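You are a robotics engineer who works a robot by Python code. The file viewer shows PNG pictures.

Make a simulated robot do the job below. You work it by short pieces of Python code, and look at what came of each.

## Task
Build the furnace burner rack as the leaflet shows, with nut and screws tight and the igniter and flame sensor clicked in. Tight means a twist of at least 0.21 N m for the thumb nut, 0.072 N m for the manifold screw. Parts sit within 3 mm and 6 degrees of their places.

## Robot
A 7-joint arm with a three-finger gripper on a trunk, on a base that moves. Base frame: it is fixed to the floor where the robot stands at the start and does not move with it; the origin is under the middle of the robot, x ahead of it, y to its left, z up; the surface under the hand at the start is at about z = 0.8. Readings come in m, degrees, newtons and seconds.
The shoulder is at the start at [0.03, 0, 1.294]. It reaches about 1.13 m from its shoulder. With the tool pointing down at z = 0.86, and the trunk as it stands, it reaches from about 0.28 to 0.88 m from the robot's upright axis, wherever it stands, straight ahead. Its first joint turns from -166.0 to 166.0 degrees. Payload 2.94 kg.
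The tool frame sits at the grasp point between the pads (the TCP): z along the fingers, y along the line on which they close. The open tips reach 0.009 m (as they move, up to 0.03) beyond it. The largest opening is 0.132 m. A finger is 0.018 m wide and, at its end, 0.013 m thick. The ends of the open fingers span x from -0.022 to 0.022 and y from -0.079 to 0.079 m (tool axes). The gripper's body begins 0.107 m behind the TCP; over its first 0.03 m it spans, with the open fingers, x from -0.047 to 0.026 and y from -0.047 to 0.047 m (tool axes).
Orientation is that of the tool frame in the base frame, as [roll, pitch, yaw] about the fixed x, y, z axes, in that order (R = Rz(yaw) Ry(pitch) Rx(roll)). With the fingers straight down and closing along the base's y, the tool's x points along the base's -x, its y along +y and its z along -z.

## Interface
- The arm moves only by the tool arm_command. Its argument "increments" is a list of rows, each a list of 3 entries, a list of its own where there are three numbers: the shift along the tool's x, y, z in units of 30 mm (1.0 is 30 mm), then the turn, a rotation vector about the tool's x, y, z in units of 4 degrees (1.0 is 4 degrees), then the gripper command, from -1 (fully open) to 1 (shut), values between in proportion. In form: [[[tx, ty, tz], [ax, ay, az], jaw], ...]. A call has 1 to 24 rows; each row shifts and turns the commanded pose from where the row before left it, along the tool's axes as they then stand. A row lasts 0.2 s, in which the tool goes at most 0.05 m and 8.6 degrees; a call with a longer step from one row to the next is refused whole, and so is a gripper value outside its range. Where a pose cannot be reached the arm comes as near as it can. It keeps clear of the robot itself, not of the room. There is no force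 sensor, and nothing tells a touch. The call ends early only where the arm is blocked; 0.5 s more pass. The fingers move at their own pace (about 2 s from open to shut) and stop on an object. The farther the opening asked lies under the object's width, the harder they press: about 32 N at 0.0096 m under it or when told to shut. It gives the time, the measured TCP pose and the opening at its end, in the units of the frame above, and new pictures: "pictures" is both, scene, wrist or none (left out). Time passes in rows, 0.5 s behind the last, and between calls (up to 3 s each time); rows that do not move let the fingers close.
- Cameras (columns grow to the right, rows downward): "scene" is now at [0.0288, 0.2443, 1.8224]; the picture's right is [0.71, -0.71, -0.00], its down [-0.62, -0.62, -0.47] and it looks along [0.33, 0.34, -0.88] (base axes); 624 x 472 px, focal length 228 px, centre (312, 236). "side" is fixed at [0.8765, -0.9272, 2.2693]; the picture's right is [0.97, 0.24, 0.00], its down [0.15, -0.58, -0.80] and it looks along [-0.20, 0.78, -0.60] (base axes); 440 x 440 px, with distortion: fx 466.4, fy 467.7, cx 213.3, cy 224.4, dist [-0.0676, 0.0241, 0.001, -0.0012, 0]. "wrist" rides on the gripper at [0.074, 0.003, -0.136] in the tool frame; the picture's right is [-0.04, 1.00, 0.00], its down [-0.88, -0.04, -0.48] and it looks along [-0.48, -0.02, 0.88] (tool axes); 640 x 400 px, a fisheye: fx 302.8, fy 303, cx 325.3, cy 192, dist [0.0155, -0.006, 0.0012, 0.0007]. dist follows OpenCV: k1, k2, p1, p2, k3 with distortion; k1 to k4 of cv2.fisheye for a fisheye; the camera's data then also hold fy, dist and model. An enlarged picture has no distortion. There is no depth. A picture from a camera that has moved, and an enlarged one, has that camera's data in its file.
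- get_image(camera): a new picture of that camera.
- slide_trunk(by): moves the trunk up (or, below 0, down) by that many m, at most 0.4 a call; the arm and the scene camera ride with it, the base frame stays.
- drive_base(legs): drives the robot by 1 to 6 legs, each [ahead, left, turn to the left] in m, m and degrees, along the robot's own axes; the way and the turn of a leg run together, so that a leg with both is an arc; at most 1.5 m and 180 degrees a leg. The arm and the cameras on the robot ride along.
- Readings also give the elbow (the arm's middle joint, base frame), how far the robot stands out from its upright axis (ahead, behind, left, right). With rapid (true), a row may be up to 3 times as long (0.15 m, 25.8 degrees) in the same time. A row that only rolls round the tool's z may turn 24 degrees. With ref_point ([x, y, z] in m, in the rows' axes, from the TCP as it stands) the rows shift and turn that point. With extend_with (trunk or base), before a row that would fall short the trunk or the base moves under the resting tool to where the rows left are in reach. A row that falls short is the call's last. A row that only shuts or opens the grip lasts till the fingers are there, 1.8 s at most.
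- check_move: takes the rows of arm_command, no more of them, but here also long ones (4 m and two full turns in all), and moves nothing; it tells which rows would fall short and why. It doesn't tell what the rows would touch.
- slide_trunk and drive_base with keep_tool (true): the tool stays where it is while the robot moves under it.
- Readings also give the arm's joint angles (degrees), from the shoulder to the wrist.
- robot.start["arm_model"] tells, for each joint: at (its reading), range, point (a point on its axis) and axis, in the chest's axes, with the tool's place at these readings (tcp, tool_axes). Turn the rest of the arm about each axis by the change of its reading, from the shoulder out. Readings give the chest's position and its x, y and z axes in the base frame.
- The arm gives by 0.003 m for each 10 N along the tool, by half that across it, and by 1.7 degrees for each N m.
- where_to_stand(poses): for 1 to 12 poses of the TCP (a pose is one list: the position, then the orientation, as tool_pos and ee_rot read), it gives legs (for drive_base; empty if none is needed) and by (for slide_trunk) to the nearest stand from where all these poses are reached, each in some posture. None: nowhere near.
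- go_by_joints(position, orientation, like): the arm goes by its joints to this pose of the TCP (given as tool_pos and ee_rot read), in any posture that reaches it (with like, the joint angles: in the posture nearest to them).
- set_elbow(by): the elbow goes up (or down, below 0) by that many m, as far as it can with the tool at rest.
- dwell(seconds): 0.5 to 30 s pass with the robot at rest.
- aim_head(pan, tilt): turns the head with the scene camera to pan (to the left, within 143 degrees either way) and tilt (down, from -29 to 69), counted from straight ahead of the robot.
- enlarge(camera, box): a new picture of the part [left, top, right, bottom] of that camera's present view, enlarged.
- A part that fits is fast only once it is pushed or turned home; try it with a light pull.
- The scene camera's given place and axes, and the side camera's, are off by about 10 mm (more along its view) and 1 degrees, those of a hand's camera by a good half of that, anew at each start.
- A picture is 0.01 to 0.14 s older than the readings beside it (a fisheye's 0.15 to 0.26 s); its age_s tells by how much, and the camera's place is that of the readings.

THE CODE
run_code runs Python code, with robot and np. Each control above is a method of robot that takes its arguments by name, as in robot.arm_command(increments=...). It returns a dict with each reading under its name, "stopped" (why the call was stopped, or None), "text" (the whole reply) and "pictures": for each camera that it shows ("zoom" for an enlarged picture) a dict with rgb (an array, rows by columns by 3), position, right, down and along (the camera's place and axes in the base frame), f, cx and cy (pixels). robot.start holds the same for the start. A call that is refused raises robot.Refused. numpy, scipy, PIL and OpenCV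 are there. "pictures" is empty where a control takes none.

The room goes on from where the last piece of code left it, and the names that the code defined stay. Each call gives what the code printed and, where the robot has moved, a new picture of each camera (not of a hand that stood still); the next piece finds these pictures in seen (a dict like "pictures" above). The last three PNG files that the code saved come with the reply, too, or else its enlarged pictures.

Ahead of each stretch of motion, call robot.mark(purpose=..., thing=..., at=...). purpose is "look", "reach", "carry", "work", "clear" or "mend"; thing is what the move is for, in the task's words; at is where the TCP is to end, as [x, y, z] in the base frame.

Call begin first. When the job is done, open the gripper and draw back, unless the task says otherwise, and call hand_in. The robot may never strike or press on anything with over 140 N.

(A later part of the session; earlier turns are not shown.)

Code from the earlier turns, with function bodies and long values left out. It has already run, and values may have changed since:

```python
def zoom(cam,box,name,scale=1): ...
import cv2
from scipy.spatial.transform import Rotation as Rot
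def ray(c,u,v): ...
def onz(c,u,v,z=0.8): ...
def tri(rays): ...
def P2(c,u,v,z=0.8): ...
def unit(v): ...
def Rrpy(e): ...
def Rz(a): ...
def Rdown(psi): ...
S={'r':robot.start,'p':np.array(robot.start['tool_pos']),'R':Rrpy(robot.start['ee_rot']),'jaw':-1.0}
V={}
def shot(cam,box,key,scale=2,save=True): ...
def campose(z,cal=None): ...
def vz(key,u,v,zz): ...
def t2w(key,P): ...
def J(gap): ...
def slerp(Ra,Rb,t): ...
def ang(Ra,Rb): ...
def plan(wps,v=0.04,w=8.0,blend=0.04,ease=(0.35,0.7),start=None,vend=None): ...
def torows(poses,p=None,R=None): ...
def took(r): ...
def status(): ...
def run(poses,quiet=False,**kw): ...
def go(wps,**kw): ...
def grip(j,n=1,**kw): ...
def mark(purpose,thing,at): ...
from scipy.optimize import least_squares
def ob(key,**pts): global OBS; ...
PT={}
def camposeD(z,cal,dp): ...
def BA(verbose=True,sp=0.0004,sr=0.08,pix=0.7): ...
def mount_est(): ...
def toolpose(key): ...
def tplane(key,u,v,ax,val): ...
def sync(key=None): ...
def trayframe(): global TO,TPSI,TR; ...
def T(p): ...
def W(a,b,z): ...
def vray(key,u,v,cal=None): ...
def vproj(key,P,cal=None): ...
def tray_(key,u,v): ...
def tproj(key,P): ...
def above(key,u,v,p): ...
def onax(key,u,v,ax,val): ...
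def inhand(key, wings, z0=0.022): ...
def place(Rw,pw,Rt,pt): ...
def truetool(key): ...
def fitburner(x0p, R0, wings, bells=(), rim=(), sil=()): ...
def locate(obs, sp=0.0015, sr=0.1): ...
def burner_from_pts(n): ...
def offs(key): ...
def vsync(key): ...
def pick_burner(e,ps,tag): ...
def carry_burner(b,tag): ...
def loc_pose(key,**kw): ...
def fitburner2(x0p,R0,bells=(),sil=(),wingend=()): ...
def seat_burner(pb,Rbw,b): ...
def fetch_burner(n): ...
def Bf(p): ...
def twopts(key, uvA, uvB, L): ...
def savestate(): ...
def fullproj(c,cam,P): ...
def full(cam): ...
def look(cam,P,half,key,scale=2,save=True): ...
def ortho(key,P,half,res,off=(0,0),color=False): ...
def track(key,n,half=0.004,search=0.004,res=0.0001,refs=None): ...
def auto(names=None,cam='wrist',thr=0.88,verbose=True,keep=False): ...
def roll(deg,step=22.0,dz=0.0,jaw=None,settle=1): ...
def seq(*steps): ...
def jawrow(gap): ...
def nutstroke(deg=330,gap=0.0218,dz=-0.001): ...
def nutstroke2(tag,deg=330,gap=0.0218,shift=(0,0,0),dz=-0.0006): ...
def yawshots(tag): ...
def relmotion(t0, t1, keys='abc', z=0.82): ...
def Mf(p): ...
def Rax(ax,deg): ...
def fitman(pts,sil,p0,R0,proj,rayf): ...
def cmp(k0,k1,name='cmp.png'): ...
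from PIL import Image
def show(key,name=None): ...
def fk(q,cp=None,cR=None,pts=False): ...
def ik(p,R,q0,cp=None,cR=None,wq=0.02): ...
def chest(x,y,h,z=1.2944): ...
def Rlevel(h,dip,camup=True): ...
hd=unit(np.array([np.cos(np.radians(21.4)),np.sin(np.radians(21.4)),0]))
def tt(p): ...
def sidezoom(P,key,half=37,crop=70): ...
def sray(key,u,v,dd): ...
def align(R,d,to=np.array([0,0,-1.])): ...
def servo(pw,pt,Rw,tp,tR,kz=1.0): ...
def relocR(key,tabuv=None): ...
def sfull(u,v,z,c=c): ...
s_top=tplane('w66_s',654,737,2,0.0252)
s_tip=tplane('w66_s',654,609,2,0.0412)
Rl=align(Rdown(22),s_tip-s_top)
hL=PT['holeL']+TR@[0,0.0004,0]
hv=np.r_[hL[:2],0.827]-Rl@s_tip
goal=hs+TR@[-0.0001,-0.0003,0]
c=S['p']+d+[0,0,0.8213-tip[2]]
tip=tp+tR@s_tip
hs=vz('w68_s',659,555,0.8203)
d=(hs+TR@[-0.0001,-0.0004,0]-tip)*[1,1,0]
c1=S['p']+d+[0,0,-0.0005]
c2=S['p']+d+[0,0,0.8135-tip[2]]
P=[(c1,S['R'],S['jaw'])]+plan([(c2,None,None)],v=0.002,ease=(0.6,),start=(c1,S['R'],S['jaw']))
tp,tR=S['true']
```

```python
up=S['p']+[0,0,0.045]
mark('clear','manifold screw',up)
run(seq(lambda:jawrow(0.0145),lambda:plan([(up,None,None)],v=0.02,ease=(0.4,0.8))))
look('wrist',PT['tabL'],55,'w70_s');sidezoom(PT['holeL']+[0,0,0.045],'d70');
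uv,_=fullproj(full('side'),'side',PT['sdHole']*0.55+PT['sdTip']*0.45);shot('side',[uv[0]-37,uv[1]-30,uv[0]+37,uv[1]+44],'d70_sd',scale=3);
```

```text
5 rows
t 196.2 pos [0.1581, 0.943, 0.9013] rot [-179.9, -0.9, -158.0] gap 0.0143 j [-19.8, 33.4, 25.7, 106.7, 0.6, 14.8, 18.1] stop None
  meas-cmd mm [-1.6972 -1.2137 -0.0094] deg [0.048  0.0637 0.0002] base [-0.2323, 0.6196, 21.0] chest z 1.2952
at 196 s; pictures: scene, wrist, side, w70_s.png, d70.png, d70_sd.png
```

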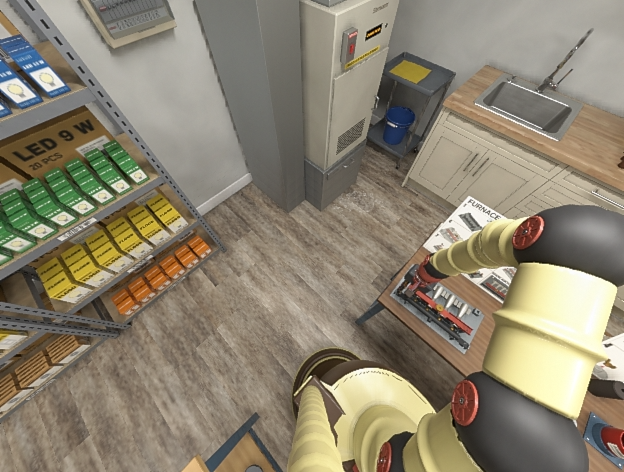

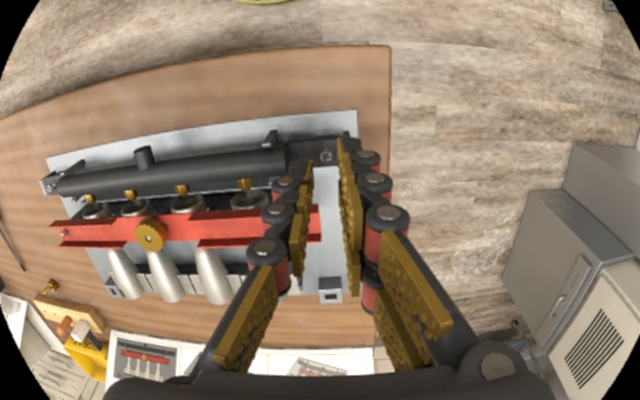

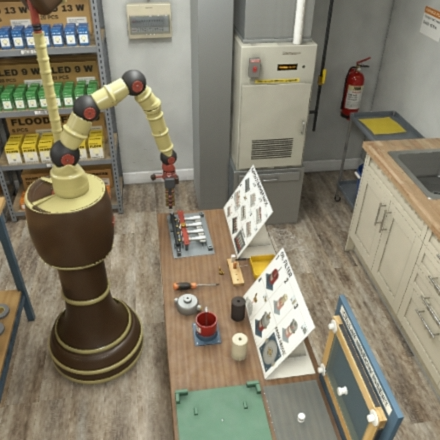

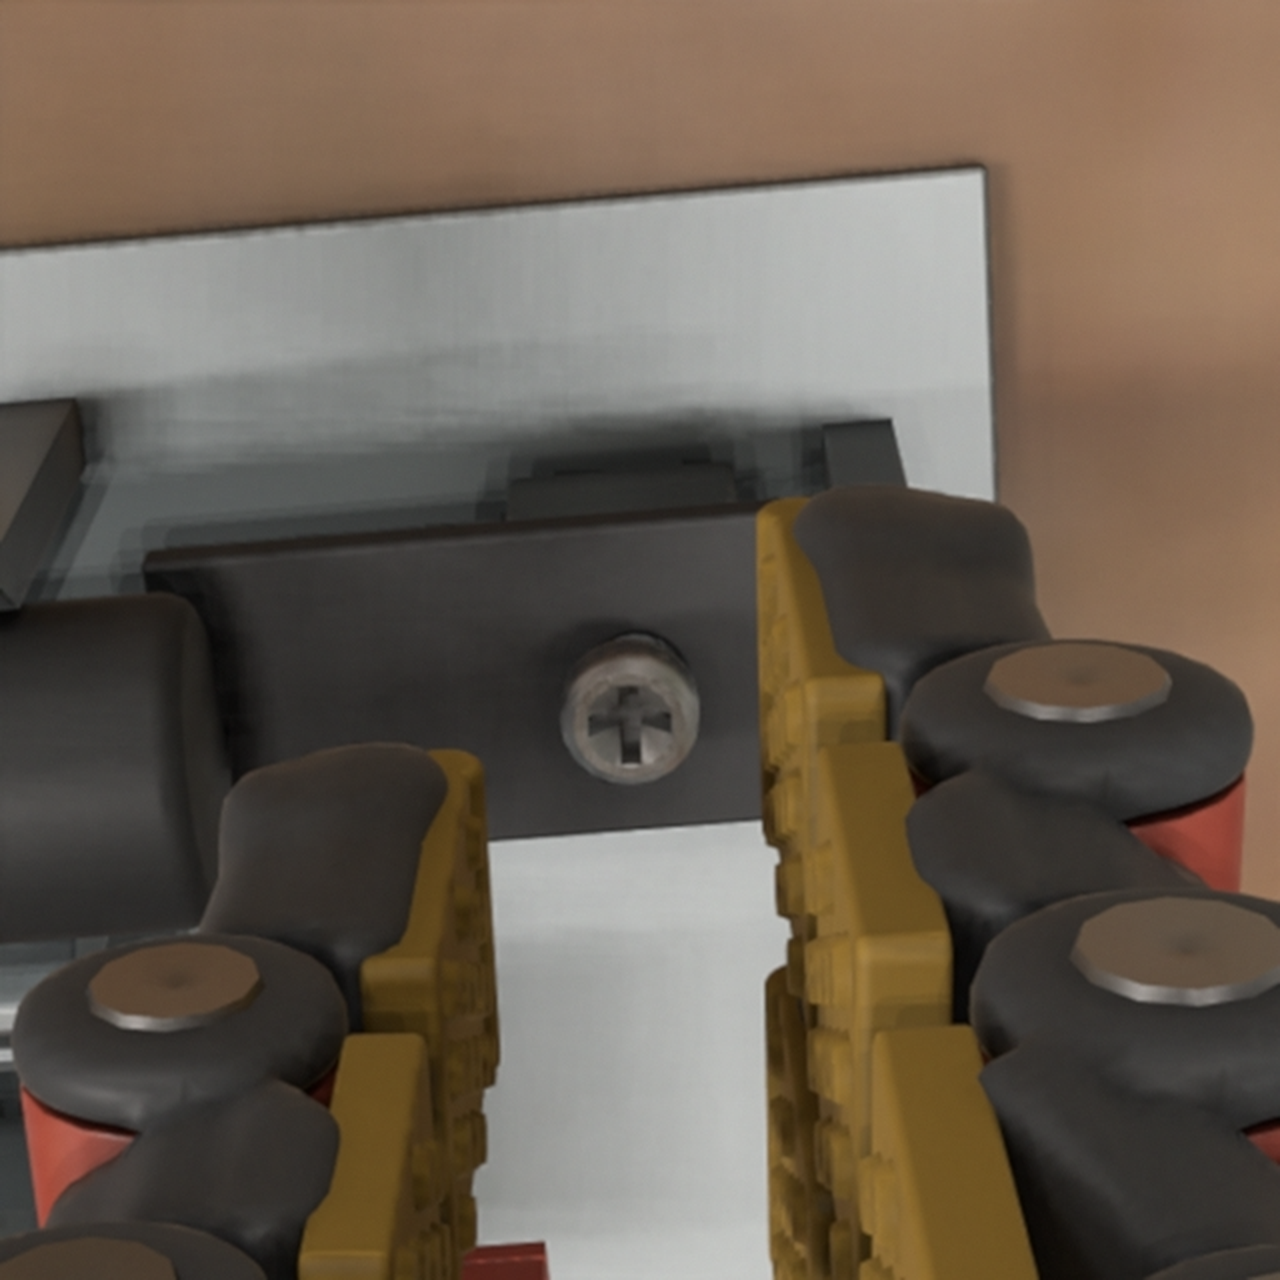

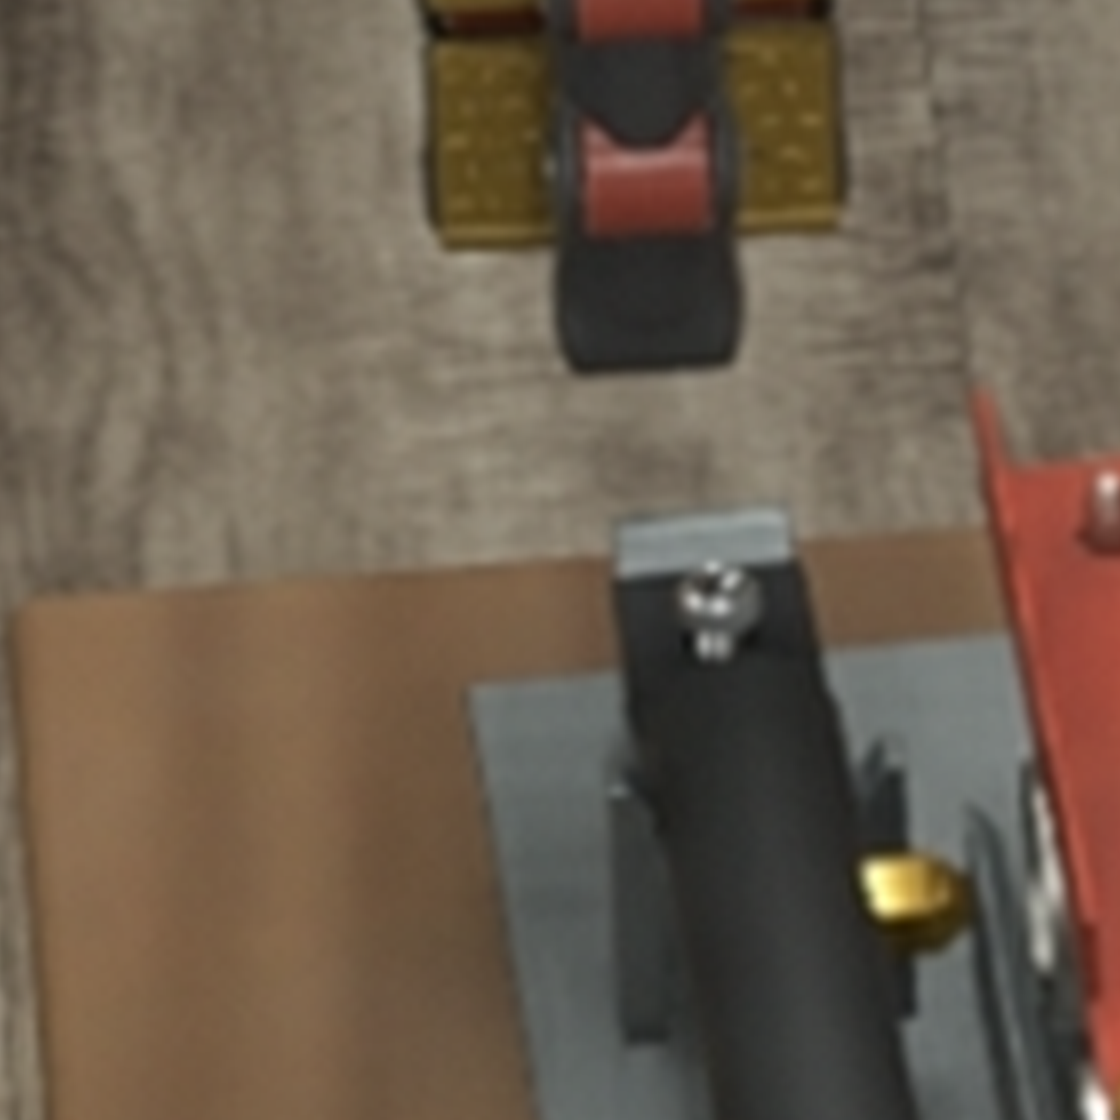

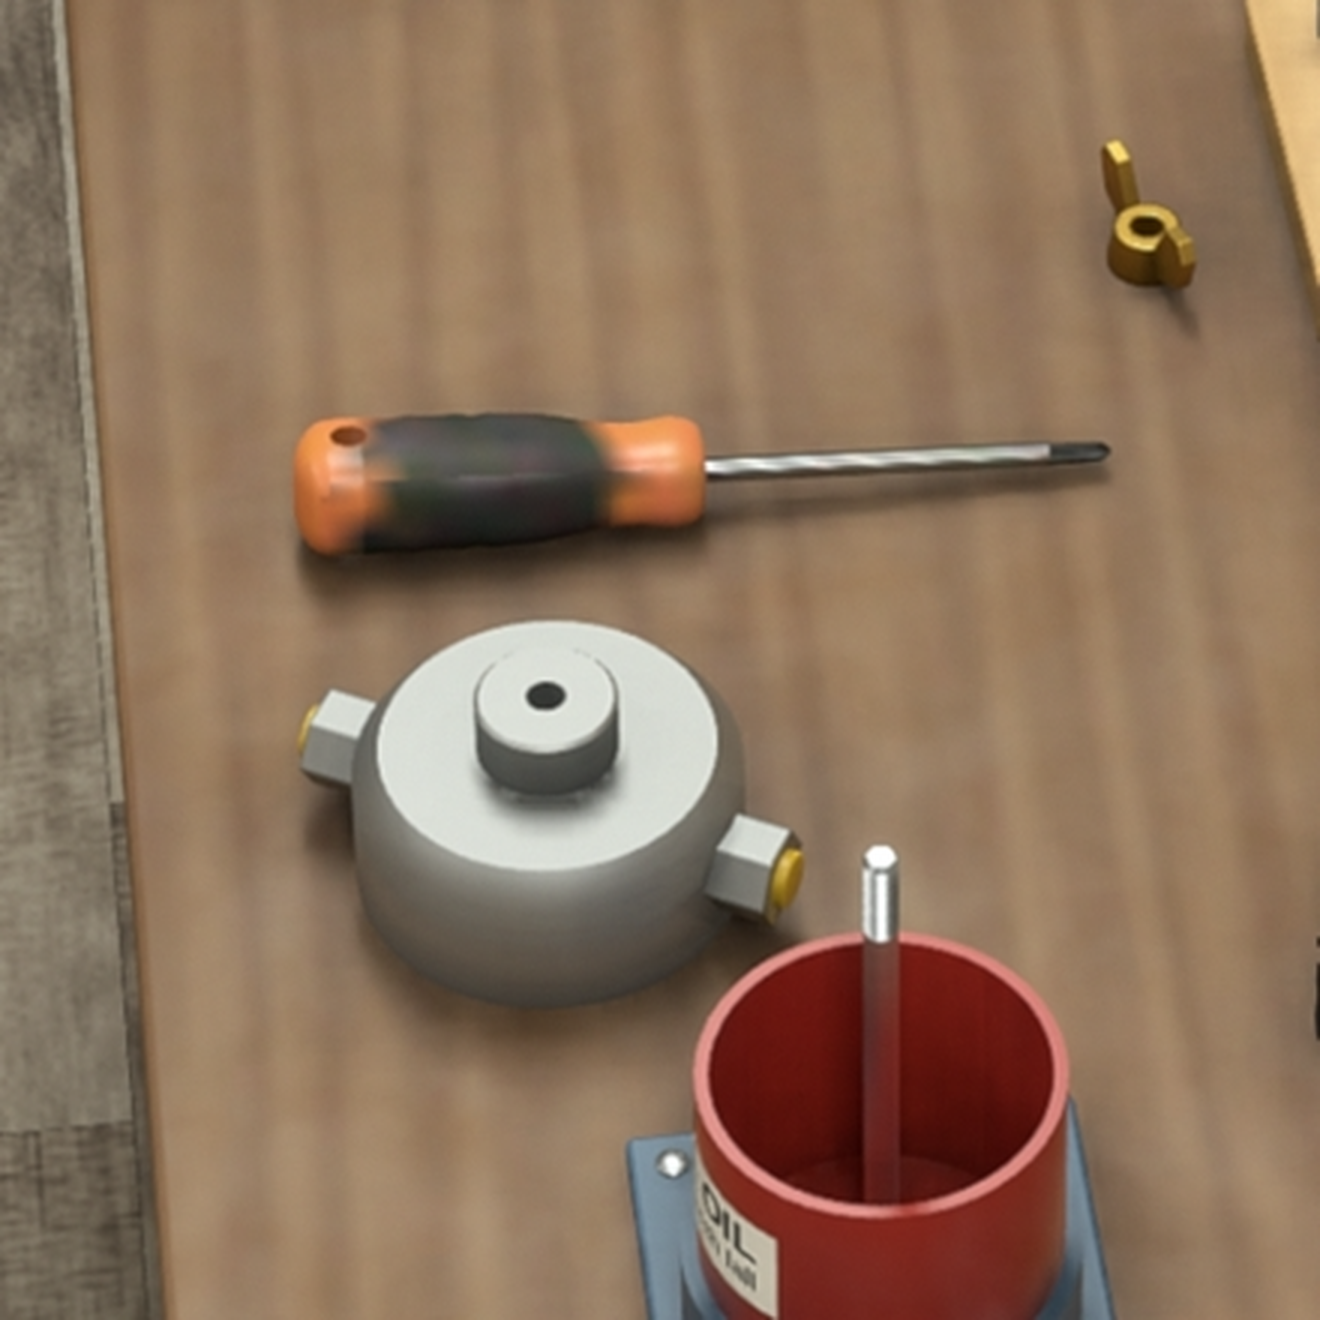

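```python
tipP=PT['sdTip']
shaft=[('w52_sd',1090,602),('w52_sd',1275,594),('w18_sd',500,800),('w18_sd',296,366),('s52_sd',613,480),('s52_sd',718,307),('w59_d',732,357),('w52_b',5,770),('w52_b',128,767),('s52',463,925)]
def axf(x):
    a=tipP+x[:3]*[1,1,1];d=Rz(x[3])@[np.cos(np.radians(x[4])),0,-np.sin(np.radians(x[4]))];E=[]
    for k,u,v in shaft:
        o,r=vray(k,u,v);E.append((o-a)@unit(np.cross(r,d))/0.0003)
    return np.r_[E,x[:3]/0.0005]
s=least_squares(axf,[0,0,0,21.6,4],x_scale=[1e-3]*3+[1,1]);print(s.x,np.round(s.fun,1))
SDT=tipP+s.x[:3];SDD=Rz(s.x[3])@[np.cos(np.radians(s.x[4])),0,-np.sin(np.radians(s.x[4]))]
SDL=unit(np.cross([0,0,1],SDD));SDU=np.cross(SDD,SDL)
print('hole',(SDT-PT['sdHole'])@SDD,(PT['sdHole']-SDT)@SDL,(PT['sdHole']-SDT)@SDU)
# rectify the views round the axis
def rect(key,off=(0,0)):
    o=vray(key,0,0)[0];m=SDT-SDD*0.16;n=unit(np.cross(SDD,m-o));
    ss=np.arange(0.215,0.085,-0.000125);ww=np.arange(0.025,-0.025,-0.000125);A,B=np.meshgrid(ss,ww)
    Q=SDT-A.ravel()[:,None]*SDD+B.ravel()[:,None]*n;z=V[key];uv=(vproj(key,Q)+off+.5)/z['scale']-.5
    im=cv2.remap(z['rgb'],uv[:,0].reshape(A.shape).astype(np.float32),uv[:,1].reshape(A.shape).astype(np.float32),cv2.INTER_CUBIC)
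    im=np.ascontiguousarray(im)
    for w in (-0.02,-0.015,-0.01,0,0.01,0.015,0.02): y=int((0.025-w)/0.000125);im[y,::6]=(0,255,0)
    for q in np.arange(0.09,0.215,0.01): x=int((0.215-q)/0.000125);im[::6,x]=(0,255,255);cv2.putText(im,'%d'%round(q*1e3),(x,395),0,0.45,(255,255,255))
    cv2.putText(im,'%s up-normal angle %.0f, along %.0f'%(key,np.degrees(np.arctan2(n@SDU,n@SDL)),np.degrees(np.arcsin(unit(m-o)@SDD))),(5,18),0,0.6,(255,255,0))
    return im
off=np.array([1110,451])-vproj('d70_sd',SDT)
Image.fromarray(np.vstack([rect('w18_sd'),rect('s52_sd'),rect('w52_sd')])).save('c1.png')
Image.fromarray(np.vstack([rect('w59_d'),rect('d70_sd',off),rect('s14_sd')])).save('c2.png')
Image.fromarray(np.vstack([rect('w7_sd'),rect('w18_sd2'),rect('w3_b3')])).save('c3.png')
```

```text
[-0.0001  0.0002 -0.0002 22.5017  3.6794] [-1.  -0.1 -0.6 -0.9  1.2  1.9  0.5 -2.3  0.1  1.1 -0.2  0.3 -0.4]
hole 0.19099623861099163 0.002812670450228276 0.013889475044135895
at 196 s; pictures: c1.png, c2.png, c3.png
```

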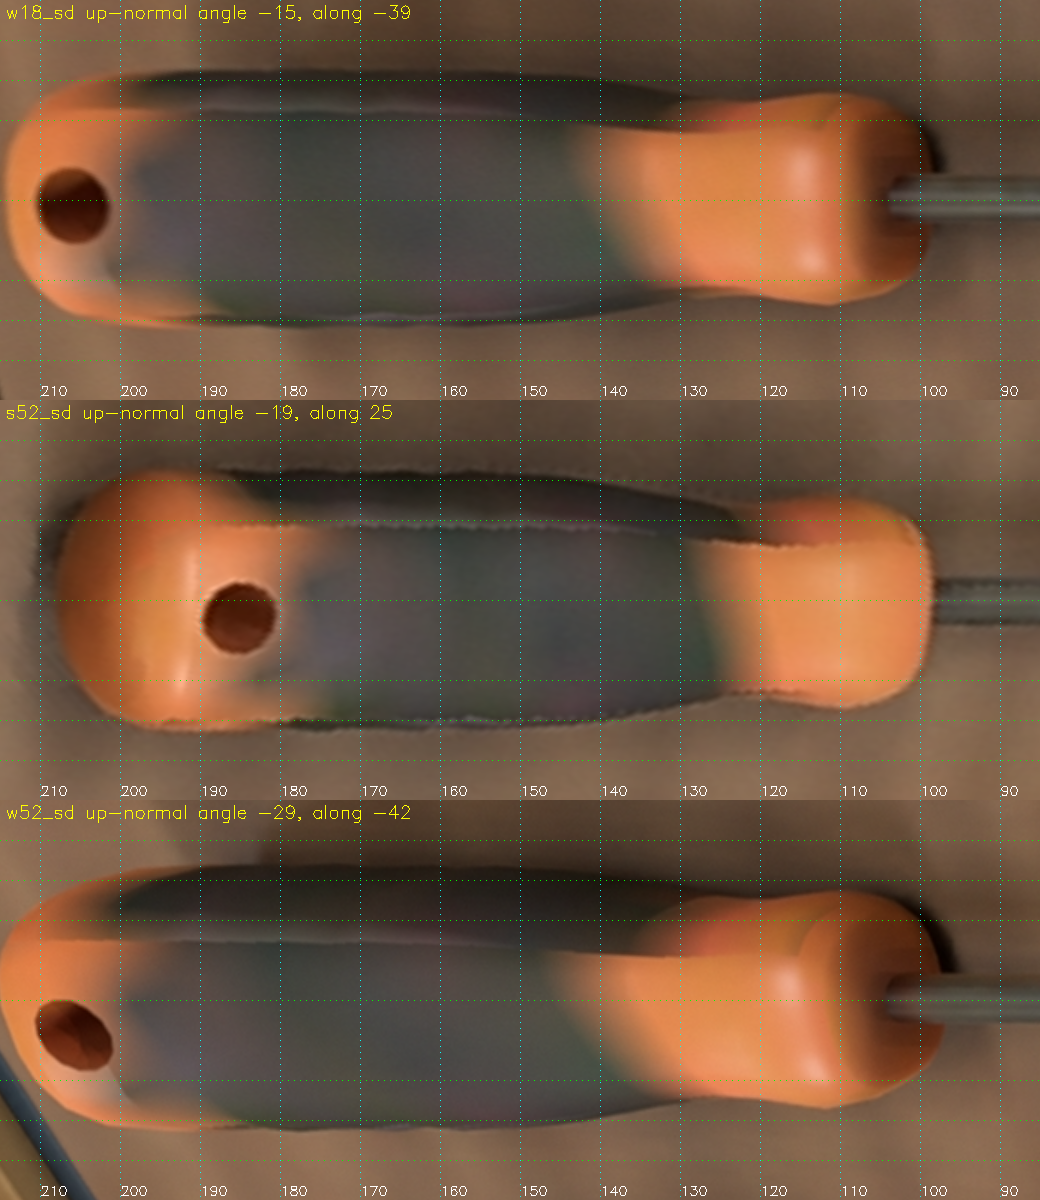

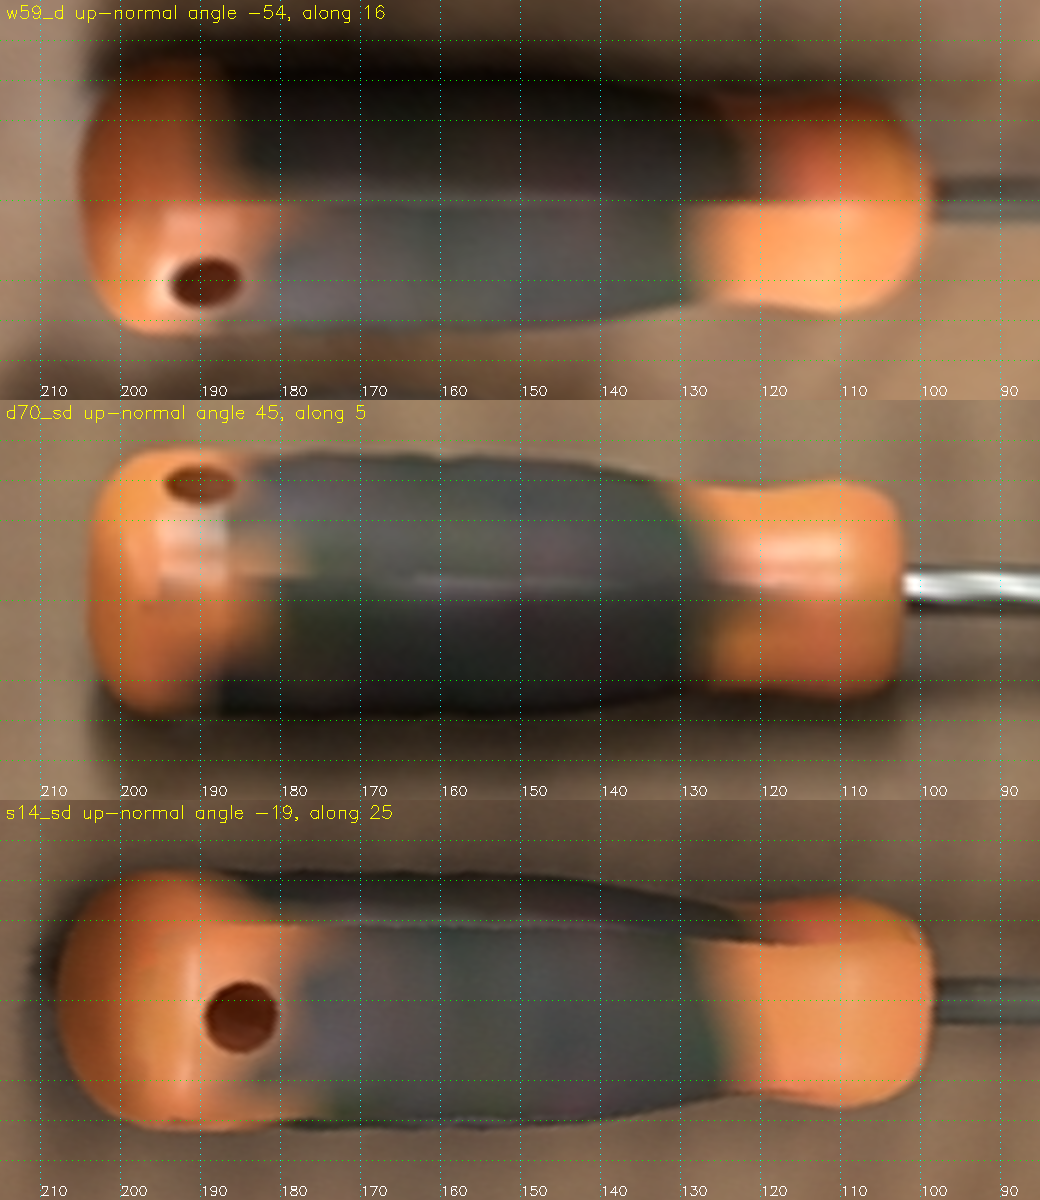

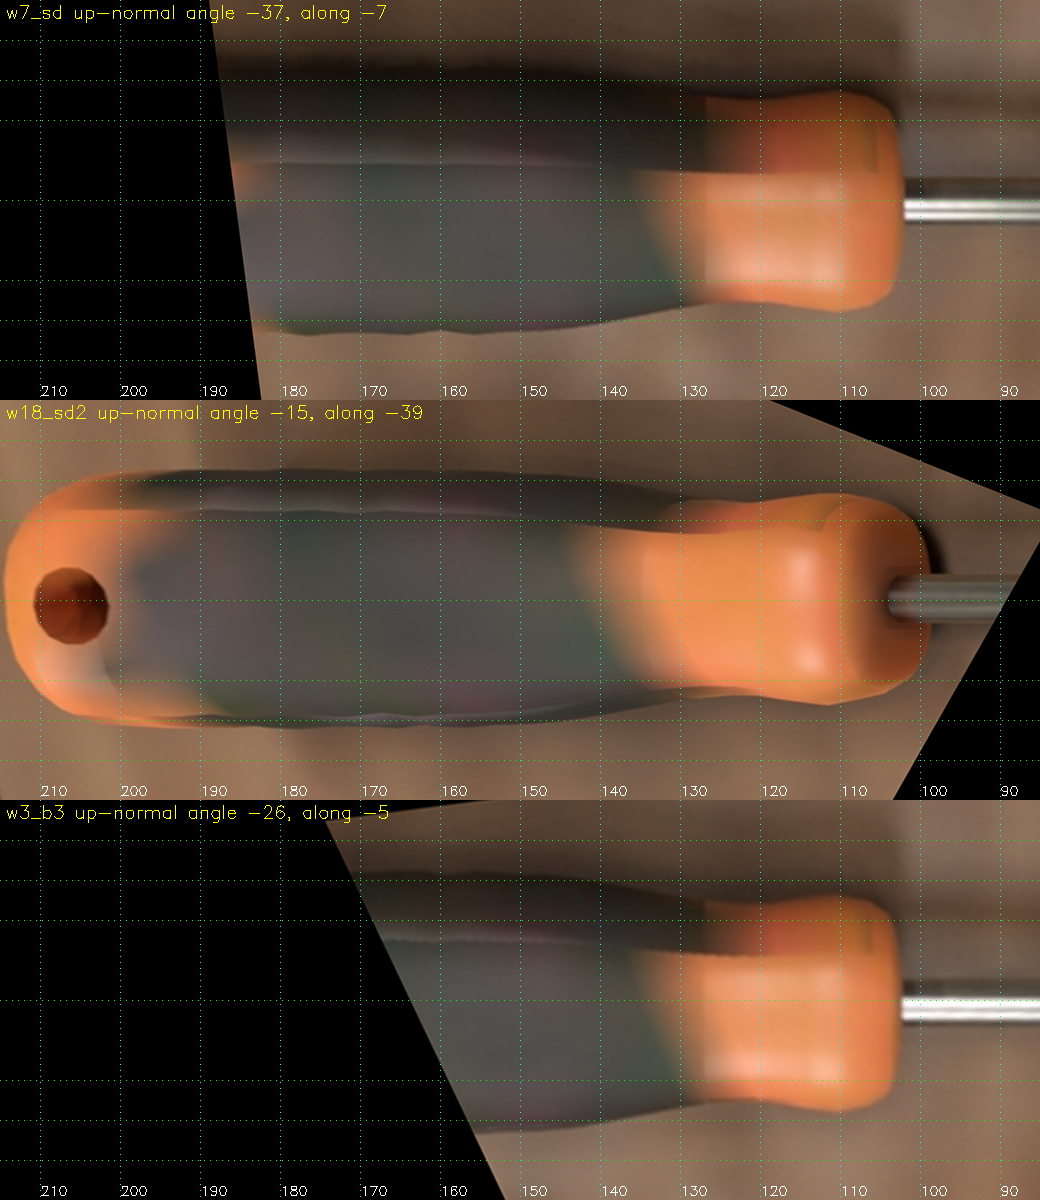

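```python
HS=22.5
Rg=Rlevel(HS,6.2)@Rz(-10)
print('tool y z-comp',Rg[2,1])
if Rg[2,1]<0: Rg=Rlevel(HS,6.2)@Rz(10)
print(Rg)
# tool axis passes 6.3 mm over the handle axis at the fingertips (s=0.142)
ptip=SDT-SDD*0.142+Rg[:,0]*0.0063
pg=ptip-Rg[:,2]*0.029
print('grasp TCP',pg,'driver tip in tool',Rg.T@(SDT-pg),'butt',Rg.T@(SDT-SDD*0.204-pg))
for g in (0.042,0.031):
  for nm,pt in dict(pairpad=(-0.023,g/2,0.03),pairkn=(-0.0245,g/2+0.006,0.0),thumbtip=(-0.010,-g/2-0.013,0.03),thumbkn=(-0.0115,-g/2-0.02,0.0),thumbkn3=(-0.0115,-g/2-0.02,-0.052),body=(-0.047,-0.047,-0.107)).items():
    p=pg+Rg@pt;print(g,nm,'z-table %.4f'%(p[2]-0.797),'ahead of edge %.3f'%(p@hd-0.435))
print('edge',[vz('s52_sd',u,v,0.797)@hd for u,v in [(0,523),(470,935)]])
q0=np.array(S['r']['joint angles']);hovS=pg+[0,0,0.04]
q1,e=ik(hovS,Rg,[55,60,30,80,120,80,0]);print(q1,e)
for t in np.linspace(0,1,11):
    p,R,PP=fk(q0+(q1-q0)*t,pts=True);print(round(t,1),'tcp',T(p).round(3),'z',R[:,2].round(2),'wrist',T(PP[5]).round(3),ang(R,S['R']).round(0))
```

```text
tool y z-comp 0.17263250321961468
[[ 0.0318  0.3942  0.9185]
 [ 0.2011 -0.9027  0.3804]
 [ 0.979   0.1726 -0.108 ]]
grasp TCP [0.3727 0.4612 0.8203] driver tip in tool [-0.0001  0.0011  0.1709] butt [-0.009  -0.0005 -0.0329]
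0.042 pairpad z-table 0.0011 ahead of edge 0.109
0.042 pairkn z-table 0.0040 ahead of edge 0.079
0.042 thumbtip z-table 0.0044 ahead of edge 0.108
0.042 thumbkn z-table 0.0049 ahead of edge 0.078
0.042 thumbkn3 z-table 0.0106 ahead of edge 0.026
0.042 body z-table -0.0193 ahead of edge -0.033
0.031 pairpad z-table 0.0002 ahead of edge 0.108
0.031 pairkn z-table 0.0030 ahead of edge 0.079
0.031 thumbtip z-table 0.0053 ahead of edge 0.108
0.031 thumbkn z-table 0.0059 ahead of edge 0.078
0.031 thumbkn3 z-table 0.0115 ahead of edge 0.026
0.031 body z-table -0.0193 ahead of edge -0.033
edge [np.float64(0.4319328637674787), np.float64(0.43871851698473213)]
[ 60.3369  65.9073  35.1687  83.1038 118.5798  85.806  -13.6561] 0.00041449955354522987
0.0 tcp [-0.053  0.146  0.904] z [-0.01 -0.01 -1.  ] wrist [-0.05   0.146  1.172] 0.0
0.1 tcp [-0.078  0.097  0.881] z [-0.18 -0.02 -0.98] wrist [-0.033  0.081  1.144] 18.0
0.2 tcp [-0.101  0.067  0.864] z [-0.33  0.06 -0.94] wrist [-0.028  0.014  1.116] 37.0
0.3 tcp [-0.113  0.052  0.855] z [-0.43  0.23 -0.87] wrist [-0.033 -0.053  1.088] 56.0
0.4 tcp [-0.107  0.04   0.851] z [-0.44  0.44 -0.78] wrist [-0.049 -0.118  1.06 ] 74.0
0.5 tcp [-0.085  0.019  0.851] z [-0.34  0.66 -0.67] wrist [-0.076 -0.179  1.031] 92.0
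0.6 tcp [-0.053 -0.02   0.854] z [-0.14  0.82 -0.55] wrist [-0.113 -0.235  1.002] 109.0
0.7 tcp [-0.022 -0.083  0.857] z [ 0.14  0.89 -0.43] wrist [-0.157 -0.283  0.973] 126.0
0.8 tcp [-0.006 -0.169  0.86 ] z [ 0.45  0.84 -0.32] wrist [-0.209 -0.322  0.945] 142.0
0.9 tcp [-0.015 -0.272  0.861] z [ 0.72  0.66 -0.21] wrist [-0.265 -0.351  0.917] 158.0
1.0 tcp [-0.058 -0.381  0.86 ] z [ 0.92  0.38 -0.11] wrist [-0.324 -0.369  0.889] 172.0
at 196 s; pictures: none, as the robot has not moved
```

```python
Rg=Rlevel(HS,6.3)@Rz(-13)
ptip=SDT-SDD*0.142+Rg[:,0]*0.0068;pg=ptip-Rg[:,2]*0.029
print('driver tip in tool',Rg.T@(SDT-pg))
hovS=pg+[0,0,0.030]
q1,e=ik(hovS,Rg,q1)
pa,Ra=fk(q0);pb,Rb=fk(q1)
wps=[]
for t in np.linspace(0,1,13)[1:]:
    p,R=fk(q0+(q1-q0)*t);p=p+(1-t)*(S['p']-pa)+t*(hovS-pb)
    p[2]=np.interp(t,[0,0.15,0.5,0.75,0.92,1],[S['p'][2],0.925,0.93,0.925,0.89,hovS[2]])
    R=Rot.from_rotvec((1-t)*Rot.from_matrix(S['R']@Ra.T).as_rotvec()).as_matrix()@R
    wps.append((p,R,J(0.0145+min(1,t*1.3)*0.0285)))
wps[-1]=(hovS,Rg,J(0.043))
P=plan(wps,v=0.042,w=8.45,blend=0.03,ease=(0.4,0.8));print(len(P))
for p,R,j in P: print(T(p).round(3),T(p+R[:,2]*0.03).round(3),T(p+R@[-0.047,0,-0.107]).round(3))
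chk=robot.check_move(increments=torows(P[1::2]+[P[-1]]))['text'];print(chk)
```

```text
driver tip in tool [-0.0005  0.0015  0.1709]
25
[-0.052  0.137  0.904] [-0.053  0.138  0.874] [-0.     0.132  1.009]
[-0.061  0.119  0.91 ] [-0.064  0.12   0.88 ] [-0.004  0.107  1.011]
[-0.072  0.099  0.917] [-0.077  0.101  0.887] [-0.01   0.077  1.013]
[-0.083  0.083  0.922] [-0.09   0.087  0.893] [-0.018  0.051  1.014]
[-0.093  0.071  0.925] [-0.101  0.077  0.897] [-0.027  0.027  1.011]
[-0.1    0.062  0.926] [-0.109  0.07   0.899] [-0.036  0.005  1.006]
[-0.105  0.055  0.927] [-0.114  0.066  0.9  ] [-0.045 -0.014  1.   ]
[-0.106  0.049  0.928] [-0.114  0.063  0.902] [-0.052 -0.032  0.993]
[-0.103  0.043  0.928] [-0.111  0.059  0.904] [-0.059 -0.048  0.986]
[-0.097  0.036  0.929] [-0.103  0.055  0.906] [-0.064 -0.064  0.98 ]
[-0.089  0.027  0.929] [-0.092  0.048  0.908] [-0.068 -0.08   0.973]
[-0.077  0.015  0.93 ] [-0.078  0.038  0.91 ] [-0.071 -0.096  0.965]
[-0.064 -0.     0.929] [-0.061  0.023  0.911] [-0.073 -0.113  0.957]
[-0.051 -0.02   0.928] [-0.044  0.004  0.911] [-0.075 -0.132  0.949]
[-0.037 -0.044  0.927] [-0.027 -0.02   0.912] [-0.077 -0.153  0.941]
[-0.025 -0.072  0.926] [-0.011 -0.049  0.913] [-0.08  -0.175  0.934]
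[-0.015 -0.105  0.925] [ 0.002 -0.084  0.913] [-0.083 -0.2    0.926]
[-0.008 -0.141  0.921] [ 0.012 -0.122  0.91 ] [-0.089 -0.226  0.916]
[-0.005 -0.181  0.912] [ 0.018 -0.165  0.903] [-0.096 -0.253  0.901]
[-0.007 -0.222  0.904] [ 0.018 -0.209  0.896] [-0.107 -0.281  0.887]
[-0.014 -0.263  0.896] [ 0.013 -0.253  0.889] [-0.119 -0.309  0.875]
[-0.024 -0.302  0.885] [ 0.004 -0.296  0.88 ] [-0.134 -0.335  0.859]
[-0.039 -0.338  0.87 ] [-0.01  -0.335  0.865] [-0.151 -0.358  0.84 ]
[-0.052 -0.366  0.857] [-0.022 -0.366  0.853] [-0.164 -0.377  0.825]
[-0.058 -0.381  0.851] [-0.028 -0.382  0.847] [-0.17  -0.386  0.817]
every row is in reach
at 196 s; pictures: scene, wrist, side
```

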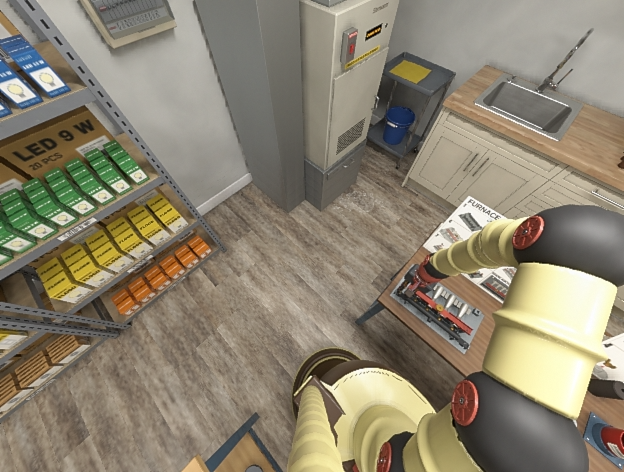

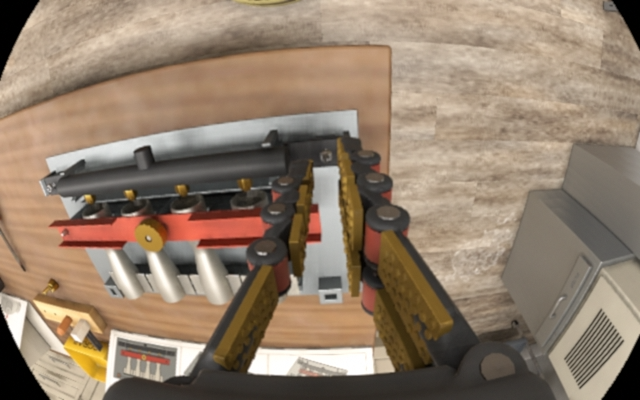

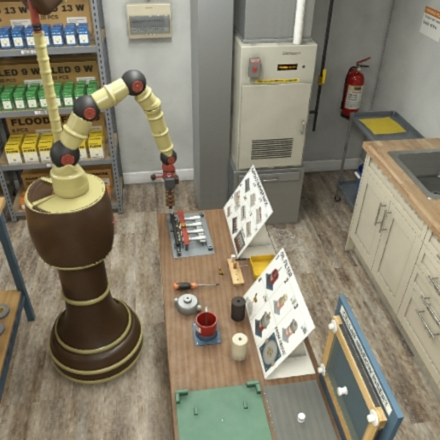

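```python
hovS=pg+[0,0,0.042]
a0,a1=T(S['p'])[0],T(hovS)[0];w2=[]
for (p,R,j),t in zip(wps,np.linspace(0,1,13)[1:]):
    q=T(p);q[0]=0.25*q[0]+0.75*(a0+(a1-a0)*t);q[2]=np.interp(t,[0,0.15,0.5,0.75,0.92,1],[S['p'][2],0.925,0.93,0.928,0.90,hovS[2]])
    w2.append((W(*q),R,j))
w2[-1]=(hovS,Rg,J(0.043))
P=plan(w2,v=0.044,w=8.55,blend=0.03,ease=(0.5,));print(len(P))
print(robot.check_move(increments=torows(P[:24]))['text'])
mark('reach','screwdriver',pg)
run(P+([P[-1]]*3 if len(P)>24 else []))
auto(['wing','sdHole','sdTip','headHole','FR','BR','sockR','pinR','stud'])
look('wrist',SDT-SDD*0.13,120,'w71_s');look('scene',SDT-SDD*0.15,52,'s71');
uv,_=fullproj(full('side'),'side',PT['sdHole']);shot('side',[uv[0]-42,uv[1]-37,uv[0]+32,uv[1]+37],'d71_sd',scale=3);
```

```text
24
every row is in reach
24 rows
t 202.1 pos [0.3728, 0.4633, 0.863] rot [116.1, -75.5, 87.1] gap 0.042 j [60.5, 65.3, 35.1, 84.5, 118.4, 86.1, -17.5] stop None
  meas-cmd mm [0.2049 1.7065 0.2493] deg [-0.078  -0.0062 -0.0172] base [-0.2323, 0.6196, 21.0] chest z 1.2968
nothing tracked
at 202 s; pictures: scene, wrist, side, w71_s.png, s71.png, d71_sd.png
```

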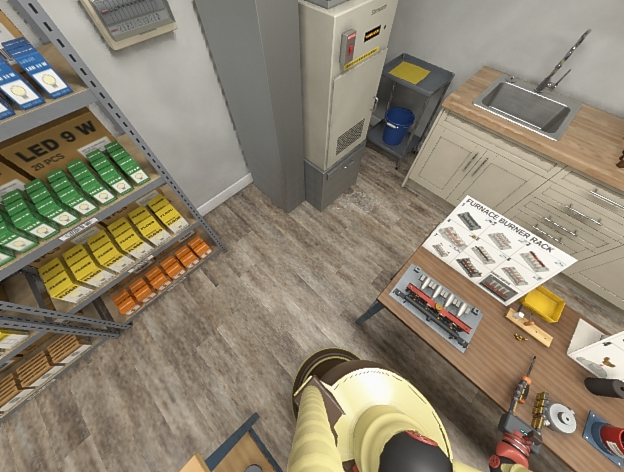

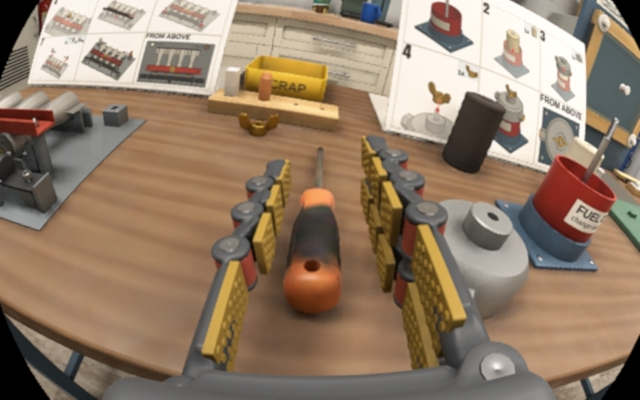

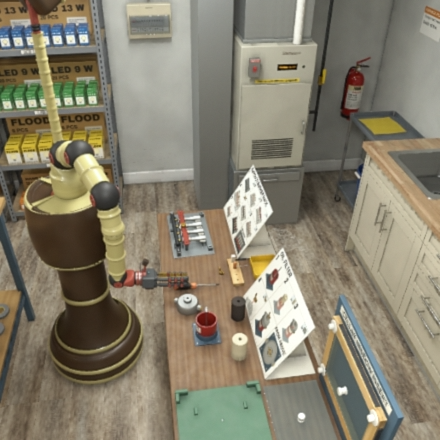

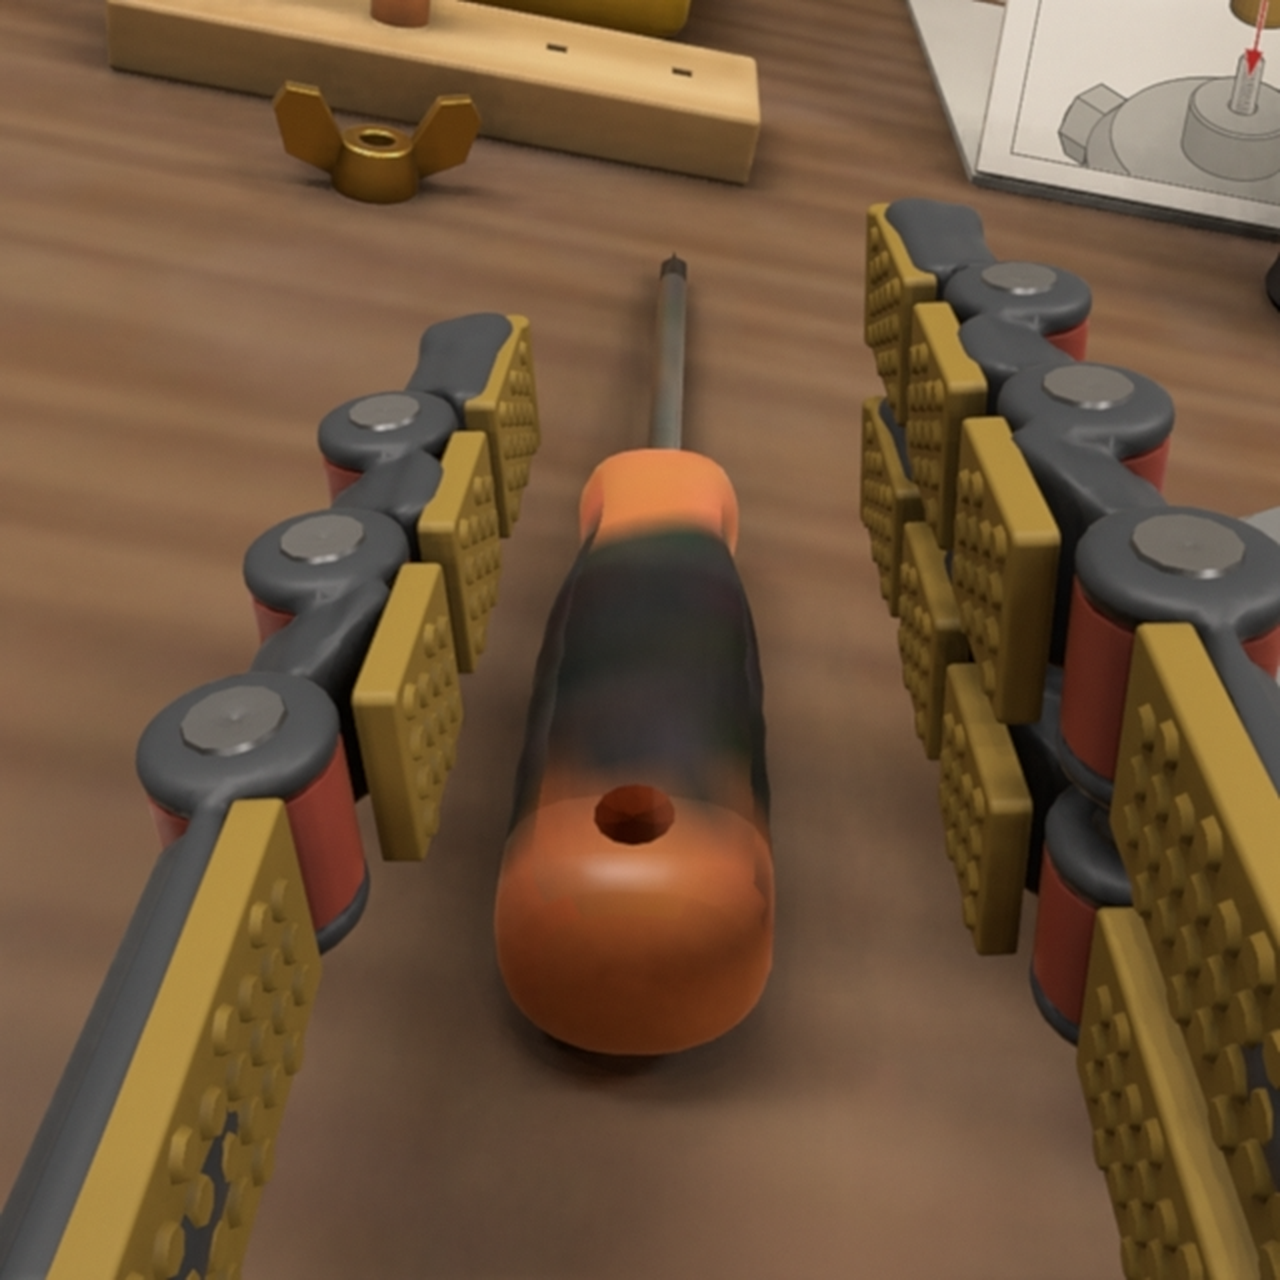

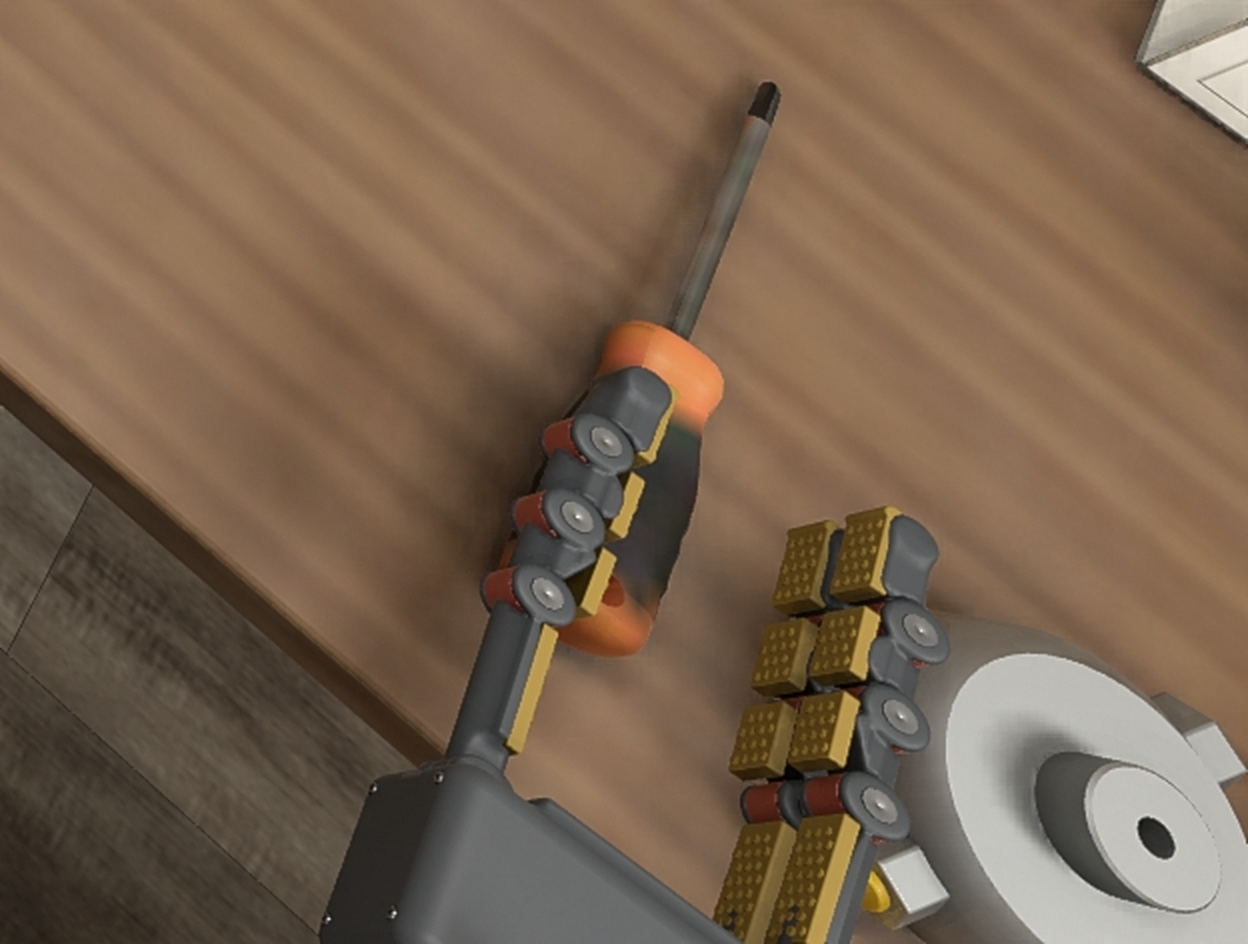

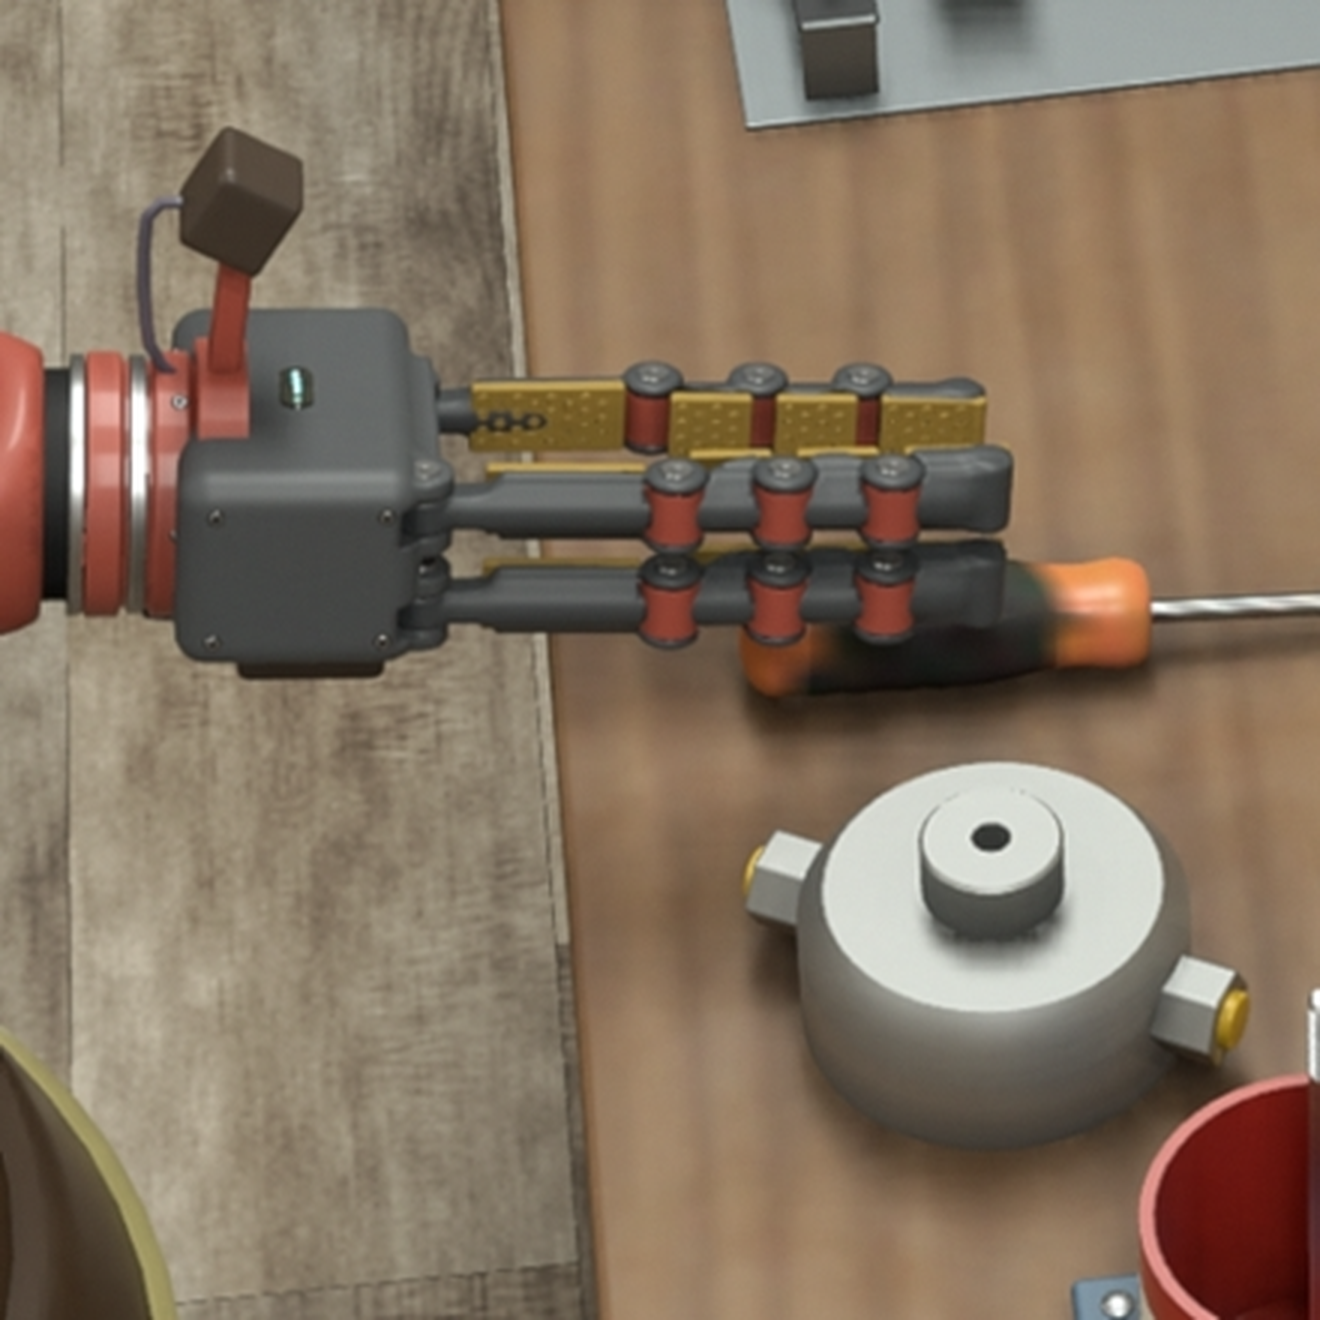

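```python
look('wrist',PT['holeR']+TR@[0.03,0,0],55,'w71_r');look('wrist',PT['sensTop']+[-0.01,0.02,-0.02],55,'w71_i');look('wrist',PT['headHole'],70,'w71_h');look('scene',W(0.0,0,0.82),75,'s71_t',save=False)
```

```text
at 202 s; pictures: w71_r.png, w71_i.png, w71_h.png
```

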